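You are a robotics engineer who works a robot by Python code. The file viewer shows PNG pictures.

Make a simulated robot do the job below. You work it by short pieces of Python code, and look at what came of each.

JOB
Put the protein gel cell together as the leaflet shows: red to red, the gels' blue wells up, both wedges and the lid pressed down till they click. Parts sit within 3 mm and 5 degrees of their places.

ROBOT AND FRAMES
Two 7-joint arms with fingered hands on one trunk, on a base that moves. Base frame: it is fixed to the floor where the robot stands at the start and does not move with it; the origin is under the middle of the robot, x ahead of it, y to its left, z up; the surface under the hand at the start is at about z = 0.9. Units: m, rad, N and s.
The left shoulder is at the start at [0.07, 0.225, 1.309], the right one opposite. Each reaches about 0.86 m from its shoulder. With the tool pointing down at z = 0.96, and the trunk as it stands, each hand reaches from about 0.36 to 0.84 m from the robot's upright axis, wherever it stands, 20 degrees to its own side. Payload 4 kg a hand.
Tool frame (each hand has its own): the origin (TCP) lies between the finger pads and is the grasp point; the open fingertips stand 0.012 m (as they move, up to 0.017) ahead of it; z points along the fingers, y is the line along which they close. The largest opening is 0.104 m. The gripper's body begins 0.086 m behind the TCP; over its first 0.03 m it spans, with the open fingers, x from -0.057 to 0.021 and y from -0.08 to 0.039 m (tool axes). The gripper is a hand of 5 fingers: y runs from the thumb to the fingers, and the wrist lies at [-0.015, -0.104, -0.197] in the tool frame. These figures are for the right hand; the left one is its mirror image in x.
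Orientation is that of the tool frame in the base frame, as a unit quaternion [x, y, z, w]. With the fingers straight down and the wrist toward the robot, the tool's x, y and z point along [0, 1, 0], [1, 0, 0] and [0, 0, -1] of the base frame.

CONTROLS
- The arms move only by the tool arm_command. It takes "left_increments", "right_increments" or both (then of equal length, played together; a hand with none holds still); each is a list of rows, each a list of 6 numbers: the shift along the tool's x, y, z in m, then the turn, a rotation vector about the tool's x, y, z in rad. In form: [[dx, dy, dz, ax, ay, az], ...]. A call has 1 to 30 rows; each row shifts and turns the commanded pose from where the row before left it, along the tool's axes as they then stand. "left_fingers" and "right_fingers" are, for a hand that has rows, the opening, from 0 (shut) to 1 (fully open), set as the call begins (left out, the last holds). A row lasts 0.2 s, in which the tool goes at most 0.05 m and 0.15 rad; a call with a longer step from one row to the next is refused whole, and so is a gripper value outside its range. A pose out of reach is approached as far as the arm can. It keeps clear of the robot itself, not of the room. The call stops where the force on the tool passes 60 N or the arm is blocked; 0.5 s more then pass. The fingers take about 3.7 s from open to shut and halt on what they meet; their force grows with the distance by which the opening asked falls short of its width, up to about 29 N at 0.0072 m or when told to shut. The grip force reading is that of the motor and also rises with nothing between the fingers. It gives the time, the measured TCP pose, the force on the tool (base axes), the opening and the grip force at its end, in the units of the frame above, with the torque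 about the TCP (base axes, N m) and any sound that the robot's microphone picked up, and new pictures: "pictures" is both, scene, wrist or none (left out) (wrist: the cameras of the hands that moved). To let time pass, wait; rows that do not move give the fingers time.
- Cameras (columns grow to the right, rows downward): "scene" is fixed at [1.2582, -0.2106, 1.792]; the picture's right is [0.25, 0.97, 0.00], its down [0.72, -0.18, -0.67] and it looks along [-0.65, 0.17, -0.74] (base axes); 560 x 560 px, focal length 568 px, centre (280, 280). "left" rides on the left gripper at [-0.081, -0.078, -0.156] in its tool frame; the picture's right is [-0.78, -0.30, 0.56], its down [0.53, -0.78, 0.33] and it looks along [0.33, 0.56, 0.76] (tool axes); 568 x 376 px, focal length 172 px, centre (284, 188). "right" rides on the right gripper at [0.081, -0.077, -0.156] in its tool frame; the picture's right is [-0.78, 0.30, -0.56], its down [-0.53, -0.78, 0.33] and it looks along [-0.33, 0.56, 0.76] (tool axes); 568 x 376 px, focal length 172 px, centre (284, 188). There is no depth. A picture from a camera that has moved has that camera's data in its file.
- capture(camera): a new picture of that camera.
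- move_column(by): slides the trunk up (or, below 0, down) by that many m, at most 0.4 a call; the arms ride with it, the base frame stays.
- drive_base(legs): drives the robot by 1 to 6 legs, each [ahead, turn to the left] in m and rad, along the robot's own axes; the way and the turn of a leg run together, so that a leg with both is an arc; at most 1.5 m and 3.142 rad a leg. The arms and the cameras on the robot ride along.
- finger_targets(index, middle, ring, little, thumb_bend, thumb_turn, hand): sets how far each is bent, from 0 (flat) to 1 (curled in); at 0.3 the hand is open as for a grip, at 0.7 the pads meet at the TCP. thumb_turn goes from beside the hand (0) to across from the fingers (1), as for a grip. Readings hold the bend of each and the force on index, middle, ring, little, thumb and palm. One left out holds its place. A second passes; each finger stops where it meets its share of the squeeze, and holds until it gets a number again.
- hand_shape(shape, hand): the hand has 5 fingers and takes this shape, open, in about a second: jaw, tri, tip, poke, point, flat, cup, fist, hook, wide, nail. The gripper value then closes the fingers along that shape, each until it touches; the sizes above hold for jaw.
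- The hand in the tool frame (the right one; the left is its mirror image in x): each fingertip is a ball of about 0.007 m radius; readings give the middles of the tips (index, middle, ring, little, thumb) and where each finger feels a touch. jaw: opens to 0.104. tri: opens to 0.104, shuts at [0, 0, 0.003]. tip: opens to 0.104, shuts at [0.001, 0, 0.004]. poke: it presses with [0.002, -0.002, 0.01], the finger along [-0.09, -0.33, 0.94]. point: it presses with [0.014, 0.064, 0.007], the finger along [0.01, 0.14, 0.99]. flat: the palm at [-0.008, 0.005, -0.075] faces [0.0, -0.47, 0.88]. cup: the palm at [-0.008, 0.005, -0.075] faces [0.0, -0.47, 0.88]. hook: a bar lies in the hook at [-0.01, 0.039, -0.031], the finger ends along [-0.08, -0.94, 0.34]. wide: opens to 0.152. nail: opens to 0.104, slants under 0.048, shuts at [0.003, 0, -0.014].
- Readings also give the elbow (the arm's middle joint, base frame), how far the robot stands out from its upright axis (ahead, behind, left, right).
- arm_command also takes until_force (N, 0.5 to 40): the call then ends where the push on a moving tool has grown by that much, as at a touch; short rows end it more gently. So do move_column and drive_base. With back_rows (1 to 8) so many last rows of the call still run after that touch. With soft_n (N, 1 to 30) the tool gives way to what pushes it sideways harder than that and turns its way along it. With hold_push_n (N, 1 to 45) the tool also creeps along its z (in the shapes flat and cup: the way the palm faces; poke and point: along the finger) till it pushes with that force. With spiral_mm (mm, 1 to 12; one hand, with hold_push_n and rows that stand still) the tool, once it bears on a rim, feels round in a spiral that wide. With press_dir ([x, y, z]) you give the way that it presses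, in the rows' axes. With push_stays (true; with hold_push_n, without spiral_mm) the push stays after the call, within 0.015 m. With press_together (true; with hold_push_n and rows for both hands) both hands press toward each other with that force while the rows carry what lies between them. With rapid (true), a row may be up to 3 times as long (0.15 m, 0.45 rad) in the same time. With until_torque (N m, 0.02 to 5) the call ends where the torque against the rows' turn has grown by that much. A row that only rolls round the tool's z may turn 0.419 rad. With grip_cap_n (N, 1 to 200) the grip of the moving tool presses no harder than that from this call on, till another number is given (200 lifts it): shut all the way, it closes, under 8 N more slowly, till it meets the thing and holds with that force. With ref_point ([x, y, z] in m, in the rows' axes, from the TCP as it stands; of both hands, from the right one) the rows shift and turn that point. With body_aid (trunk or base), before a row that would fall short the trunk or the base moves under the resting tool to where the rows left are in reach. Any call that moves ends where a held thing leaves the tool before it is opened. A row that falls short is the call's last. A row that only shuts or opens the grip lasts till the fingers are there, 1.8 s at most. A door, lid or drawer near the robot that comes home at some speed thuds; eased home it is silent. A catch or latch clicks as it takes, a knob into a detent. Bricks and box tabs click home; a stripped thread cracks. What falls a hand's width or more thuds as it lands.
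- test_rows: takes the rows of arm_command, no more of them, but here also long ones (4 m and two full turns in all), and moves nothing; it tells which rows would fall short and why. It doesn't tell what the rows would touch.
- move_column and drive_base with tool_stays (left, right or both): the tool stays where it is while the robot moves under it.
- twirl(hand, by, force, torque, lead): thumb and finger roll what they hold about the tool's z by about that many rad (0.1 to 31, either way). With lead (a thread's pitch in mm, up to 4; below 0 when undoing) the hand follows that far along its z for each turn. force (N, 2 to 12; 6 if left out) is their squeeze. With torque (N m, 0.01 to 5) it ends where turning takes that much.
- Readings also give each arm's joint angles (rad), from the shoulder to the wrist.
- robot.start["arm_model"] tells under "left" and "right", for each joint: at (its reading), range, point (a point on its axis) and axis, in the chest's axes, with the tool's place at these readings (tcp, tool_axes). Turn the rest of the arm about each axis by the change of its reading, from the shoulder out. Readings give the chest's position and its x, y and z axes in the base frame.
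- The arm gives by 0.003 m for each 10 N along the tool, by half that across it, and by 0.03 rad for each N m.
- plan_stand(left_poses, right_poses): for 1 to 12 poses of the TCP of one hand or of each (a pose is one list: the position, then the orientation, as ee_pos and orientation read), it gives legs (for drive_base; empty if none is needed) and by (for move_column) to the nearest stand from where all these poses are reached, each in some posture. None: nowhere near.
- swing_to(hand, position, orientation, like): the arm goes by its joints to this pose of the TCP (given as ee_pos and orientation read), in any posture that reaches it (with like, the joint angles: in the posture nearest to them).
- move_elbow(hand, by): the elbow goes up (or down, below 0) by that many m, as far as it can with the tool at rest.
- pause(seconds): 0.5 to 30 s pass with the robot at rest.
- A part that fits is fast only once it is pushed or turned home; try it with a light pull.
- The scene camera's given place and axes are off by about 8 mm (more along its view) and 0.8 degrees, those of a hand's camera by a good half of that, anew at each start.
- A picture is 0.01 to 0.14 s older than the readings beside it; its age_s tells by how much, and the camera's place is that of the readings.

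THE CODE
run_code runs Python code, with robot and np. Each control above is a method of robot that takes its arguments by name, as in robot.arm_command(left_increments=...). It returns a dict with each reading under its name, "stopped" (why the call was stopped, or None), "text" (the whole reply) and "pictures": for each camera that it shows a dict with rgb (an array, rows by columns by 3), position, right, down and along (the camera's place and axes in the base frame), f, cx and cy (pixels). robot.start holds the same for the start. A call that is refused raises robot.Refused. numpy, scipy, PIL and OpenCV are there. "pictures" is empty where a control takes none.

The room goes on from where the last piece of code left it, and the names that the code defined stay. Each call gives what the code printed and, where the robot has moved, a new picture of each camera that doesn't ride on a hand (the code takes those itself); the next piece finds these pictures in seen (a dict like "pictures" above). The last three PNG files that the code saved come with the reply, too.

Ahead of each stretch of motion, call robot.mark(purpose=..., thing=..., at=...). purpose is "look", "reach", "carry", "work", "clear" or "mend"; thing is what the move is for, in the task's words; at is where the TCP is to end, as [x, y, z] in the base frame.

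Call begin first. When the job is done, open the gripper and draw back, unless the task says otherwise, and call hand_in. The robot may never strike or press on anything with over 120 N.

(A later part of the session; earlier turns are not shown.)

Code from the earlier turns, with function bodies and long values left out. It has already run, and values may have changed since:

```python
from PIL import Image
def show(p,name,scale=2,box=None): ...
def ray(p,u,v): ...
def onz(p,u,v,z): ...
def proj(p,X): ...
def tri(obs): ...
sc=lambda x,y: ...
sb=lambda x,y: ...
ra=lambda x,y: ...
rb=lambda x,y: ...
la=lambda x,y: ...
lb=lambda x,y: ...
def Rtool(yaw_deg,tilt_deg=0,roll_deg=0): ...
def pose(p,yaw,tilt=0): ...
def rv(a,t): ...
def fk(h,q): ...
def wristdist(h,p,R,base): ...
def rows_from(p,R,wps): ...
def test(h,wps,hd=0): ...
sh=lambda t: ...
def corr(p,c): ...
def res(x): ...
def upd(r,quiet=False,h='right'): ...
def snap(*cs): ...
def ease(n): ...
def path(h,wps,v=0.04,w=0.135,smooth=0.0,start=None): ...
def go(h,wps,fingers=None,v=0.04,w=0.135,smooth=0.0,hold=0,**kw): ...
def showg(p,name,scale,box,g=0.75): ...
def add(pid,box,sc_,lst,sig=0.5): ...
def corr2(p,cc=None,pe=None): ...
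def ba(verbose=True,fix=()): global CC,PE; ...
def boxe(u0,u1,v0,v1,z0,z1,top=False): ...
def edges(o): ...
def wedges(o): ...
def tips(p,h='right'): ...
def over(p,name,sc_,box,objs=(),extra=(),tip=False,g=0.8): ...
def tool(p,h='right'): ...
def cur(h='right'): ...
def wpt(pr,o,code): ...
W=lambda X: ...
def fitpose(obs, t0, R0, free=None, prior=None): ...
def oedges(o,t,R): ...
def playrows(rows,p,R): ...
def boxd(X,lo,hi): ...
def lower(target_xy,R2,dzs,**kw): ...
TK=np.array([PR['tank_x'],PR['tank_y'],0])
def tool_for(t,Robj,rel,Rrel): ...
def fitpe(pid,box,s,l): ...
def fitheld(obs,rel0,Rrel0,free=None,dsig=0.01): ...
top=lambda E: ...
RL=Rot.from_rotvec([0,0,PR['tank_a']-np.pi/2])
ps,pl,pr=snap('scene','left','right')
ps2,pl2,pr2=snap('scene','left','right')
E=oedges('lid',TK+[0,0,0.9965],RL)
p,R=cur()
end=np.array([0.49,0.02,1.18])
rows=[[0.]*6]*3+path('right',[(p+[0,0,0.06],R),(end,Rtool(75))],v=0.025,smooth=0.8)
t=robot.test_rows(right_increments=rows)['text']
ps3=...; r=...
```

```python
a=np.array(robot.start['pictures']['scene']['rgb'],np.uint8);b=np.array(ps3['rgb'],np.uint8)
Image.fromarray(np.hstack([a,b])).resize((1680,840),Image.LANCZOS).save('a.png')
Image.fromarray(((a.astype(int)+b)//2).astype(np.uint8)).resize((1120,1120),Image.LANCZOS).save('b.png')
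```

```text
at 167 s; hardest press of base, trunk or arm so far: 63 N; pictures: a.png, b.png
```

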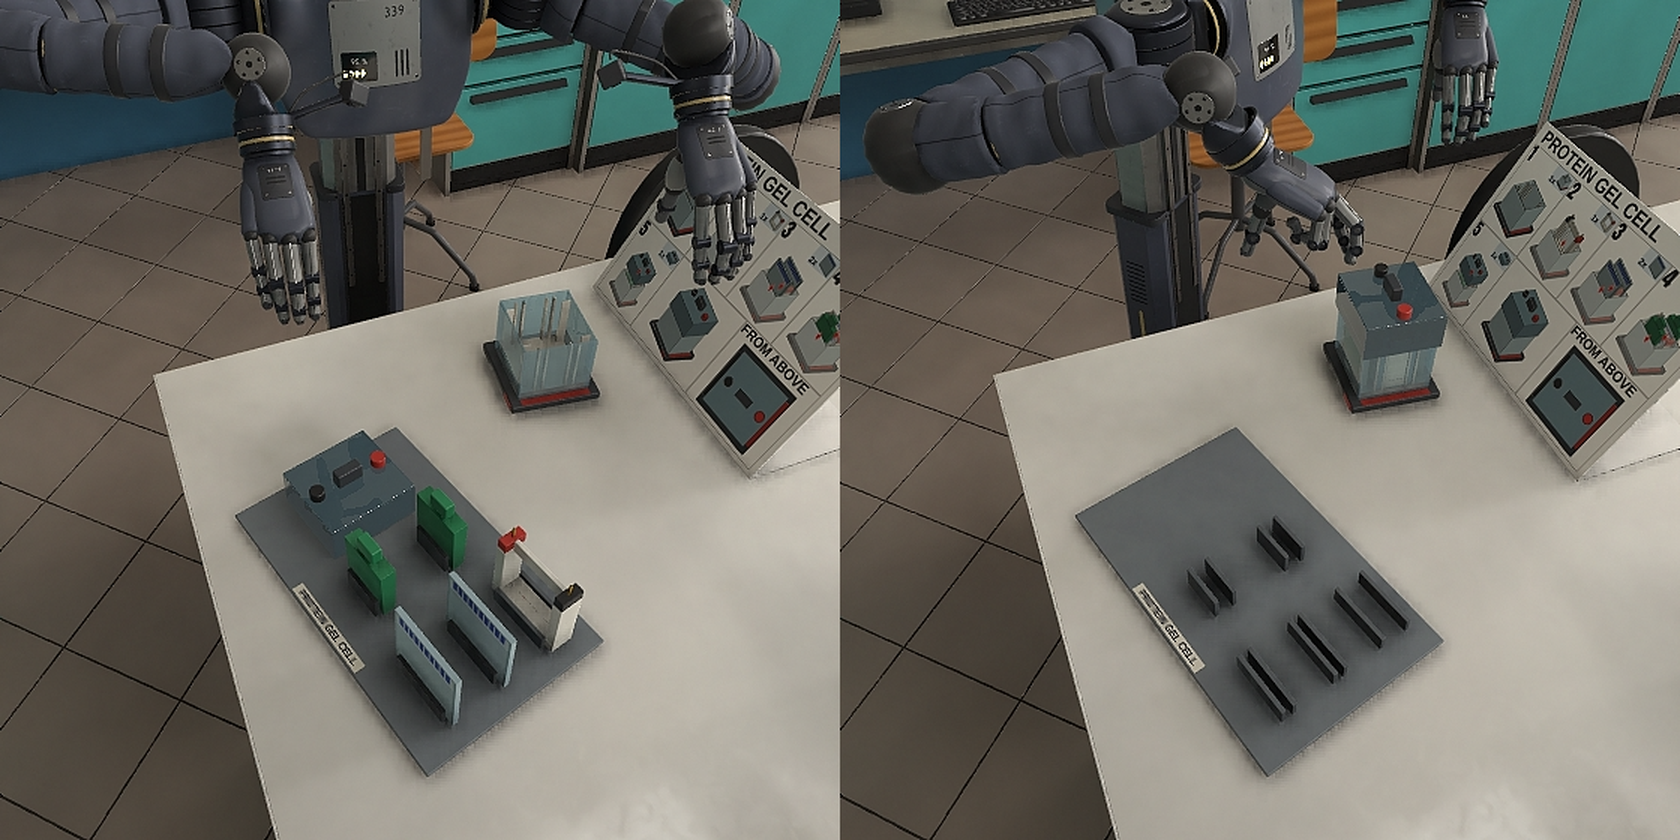

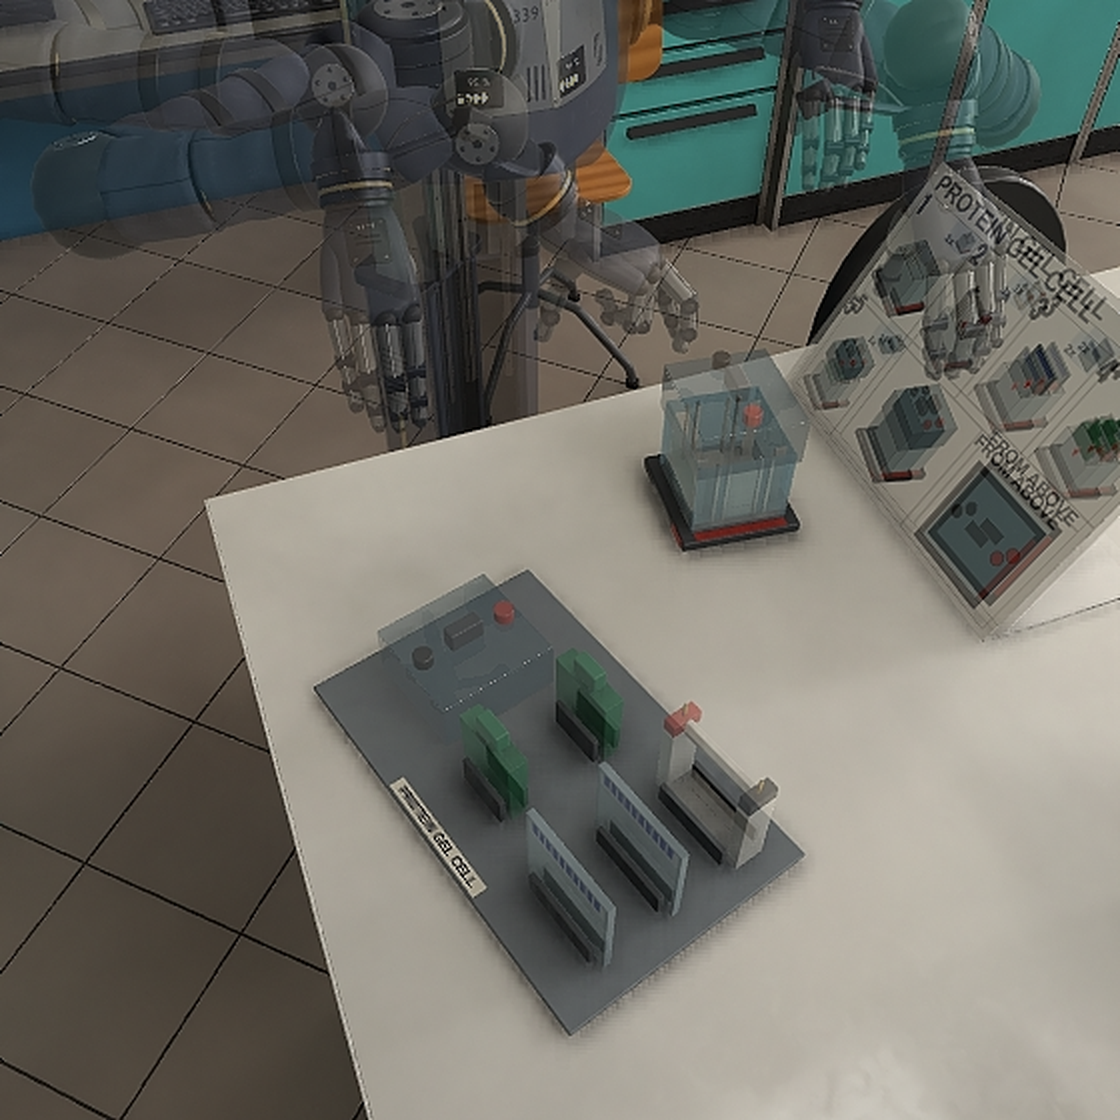

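Request:
hand_in()

```text
Handed in.
```

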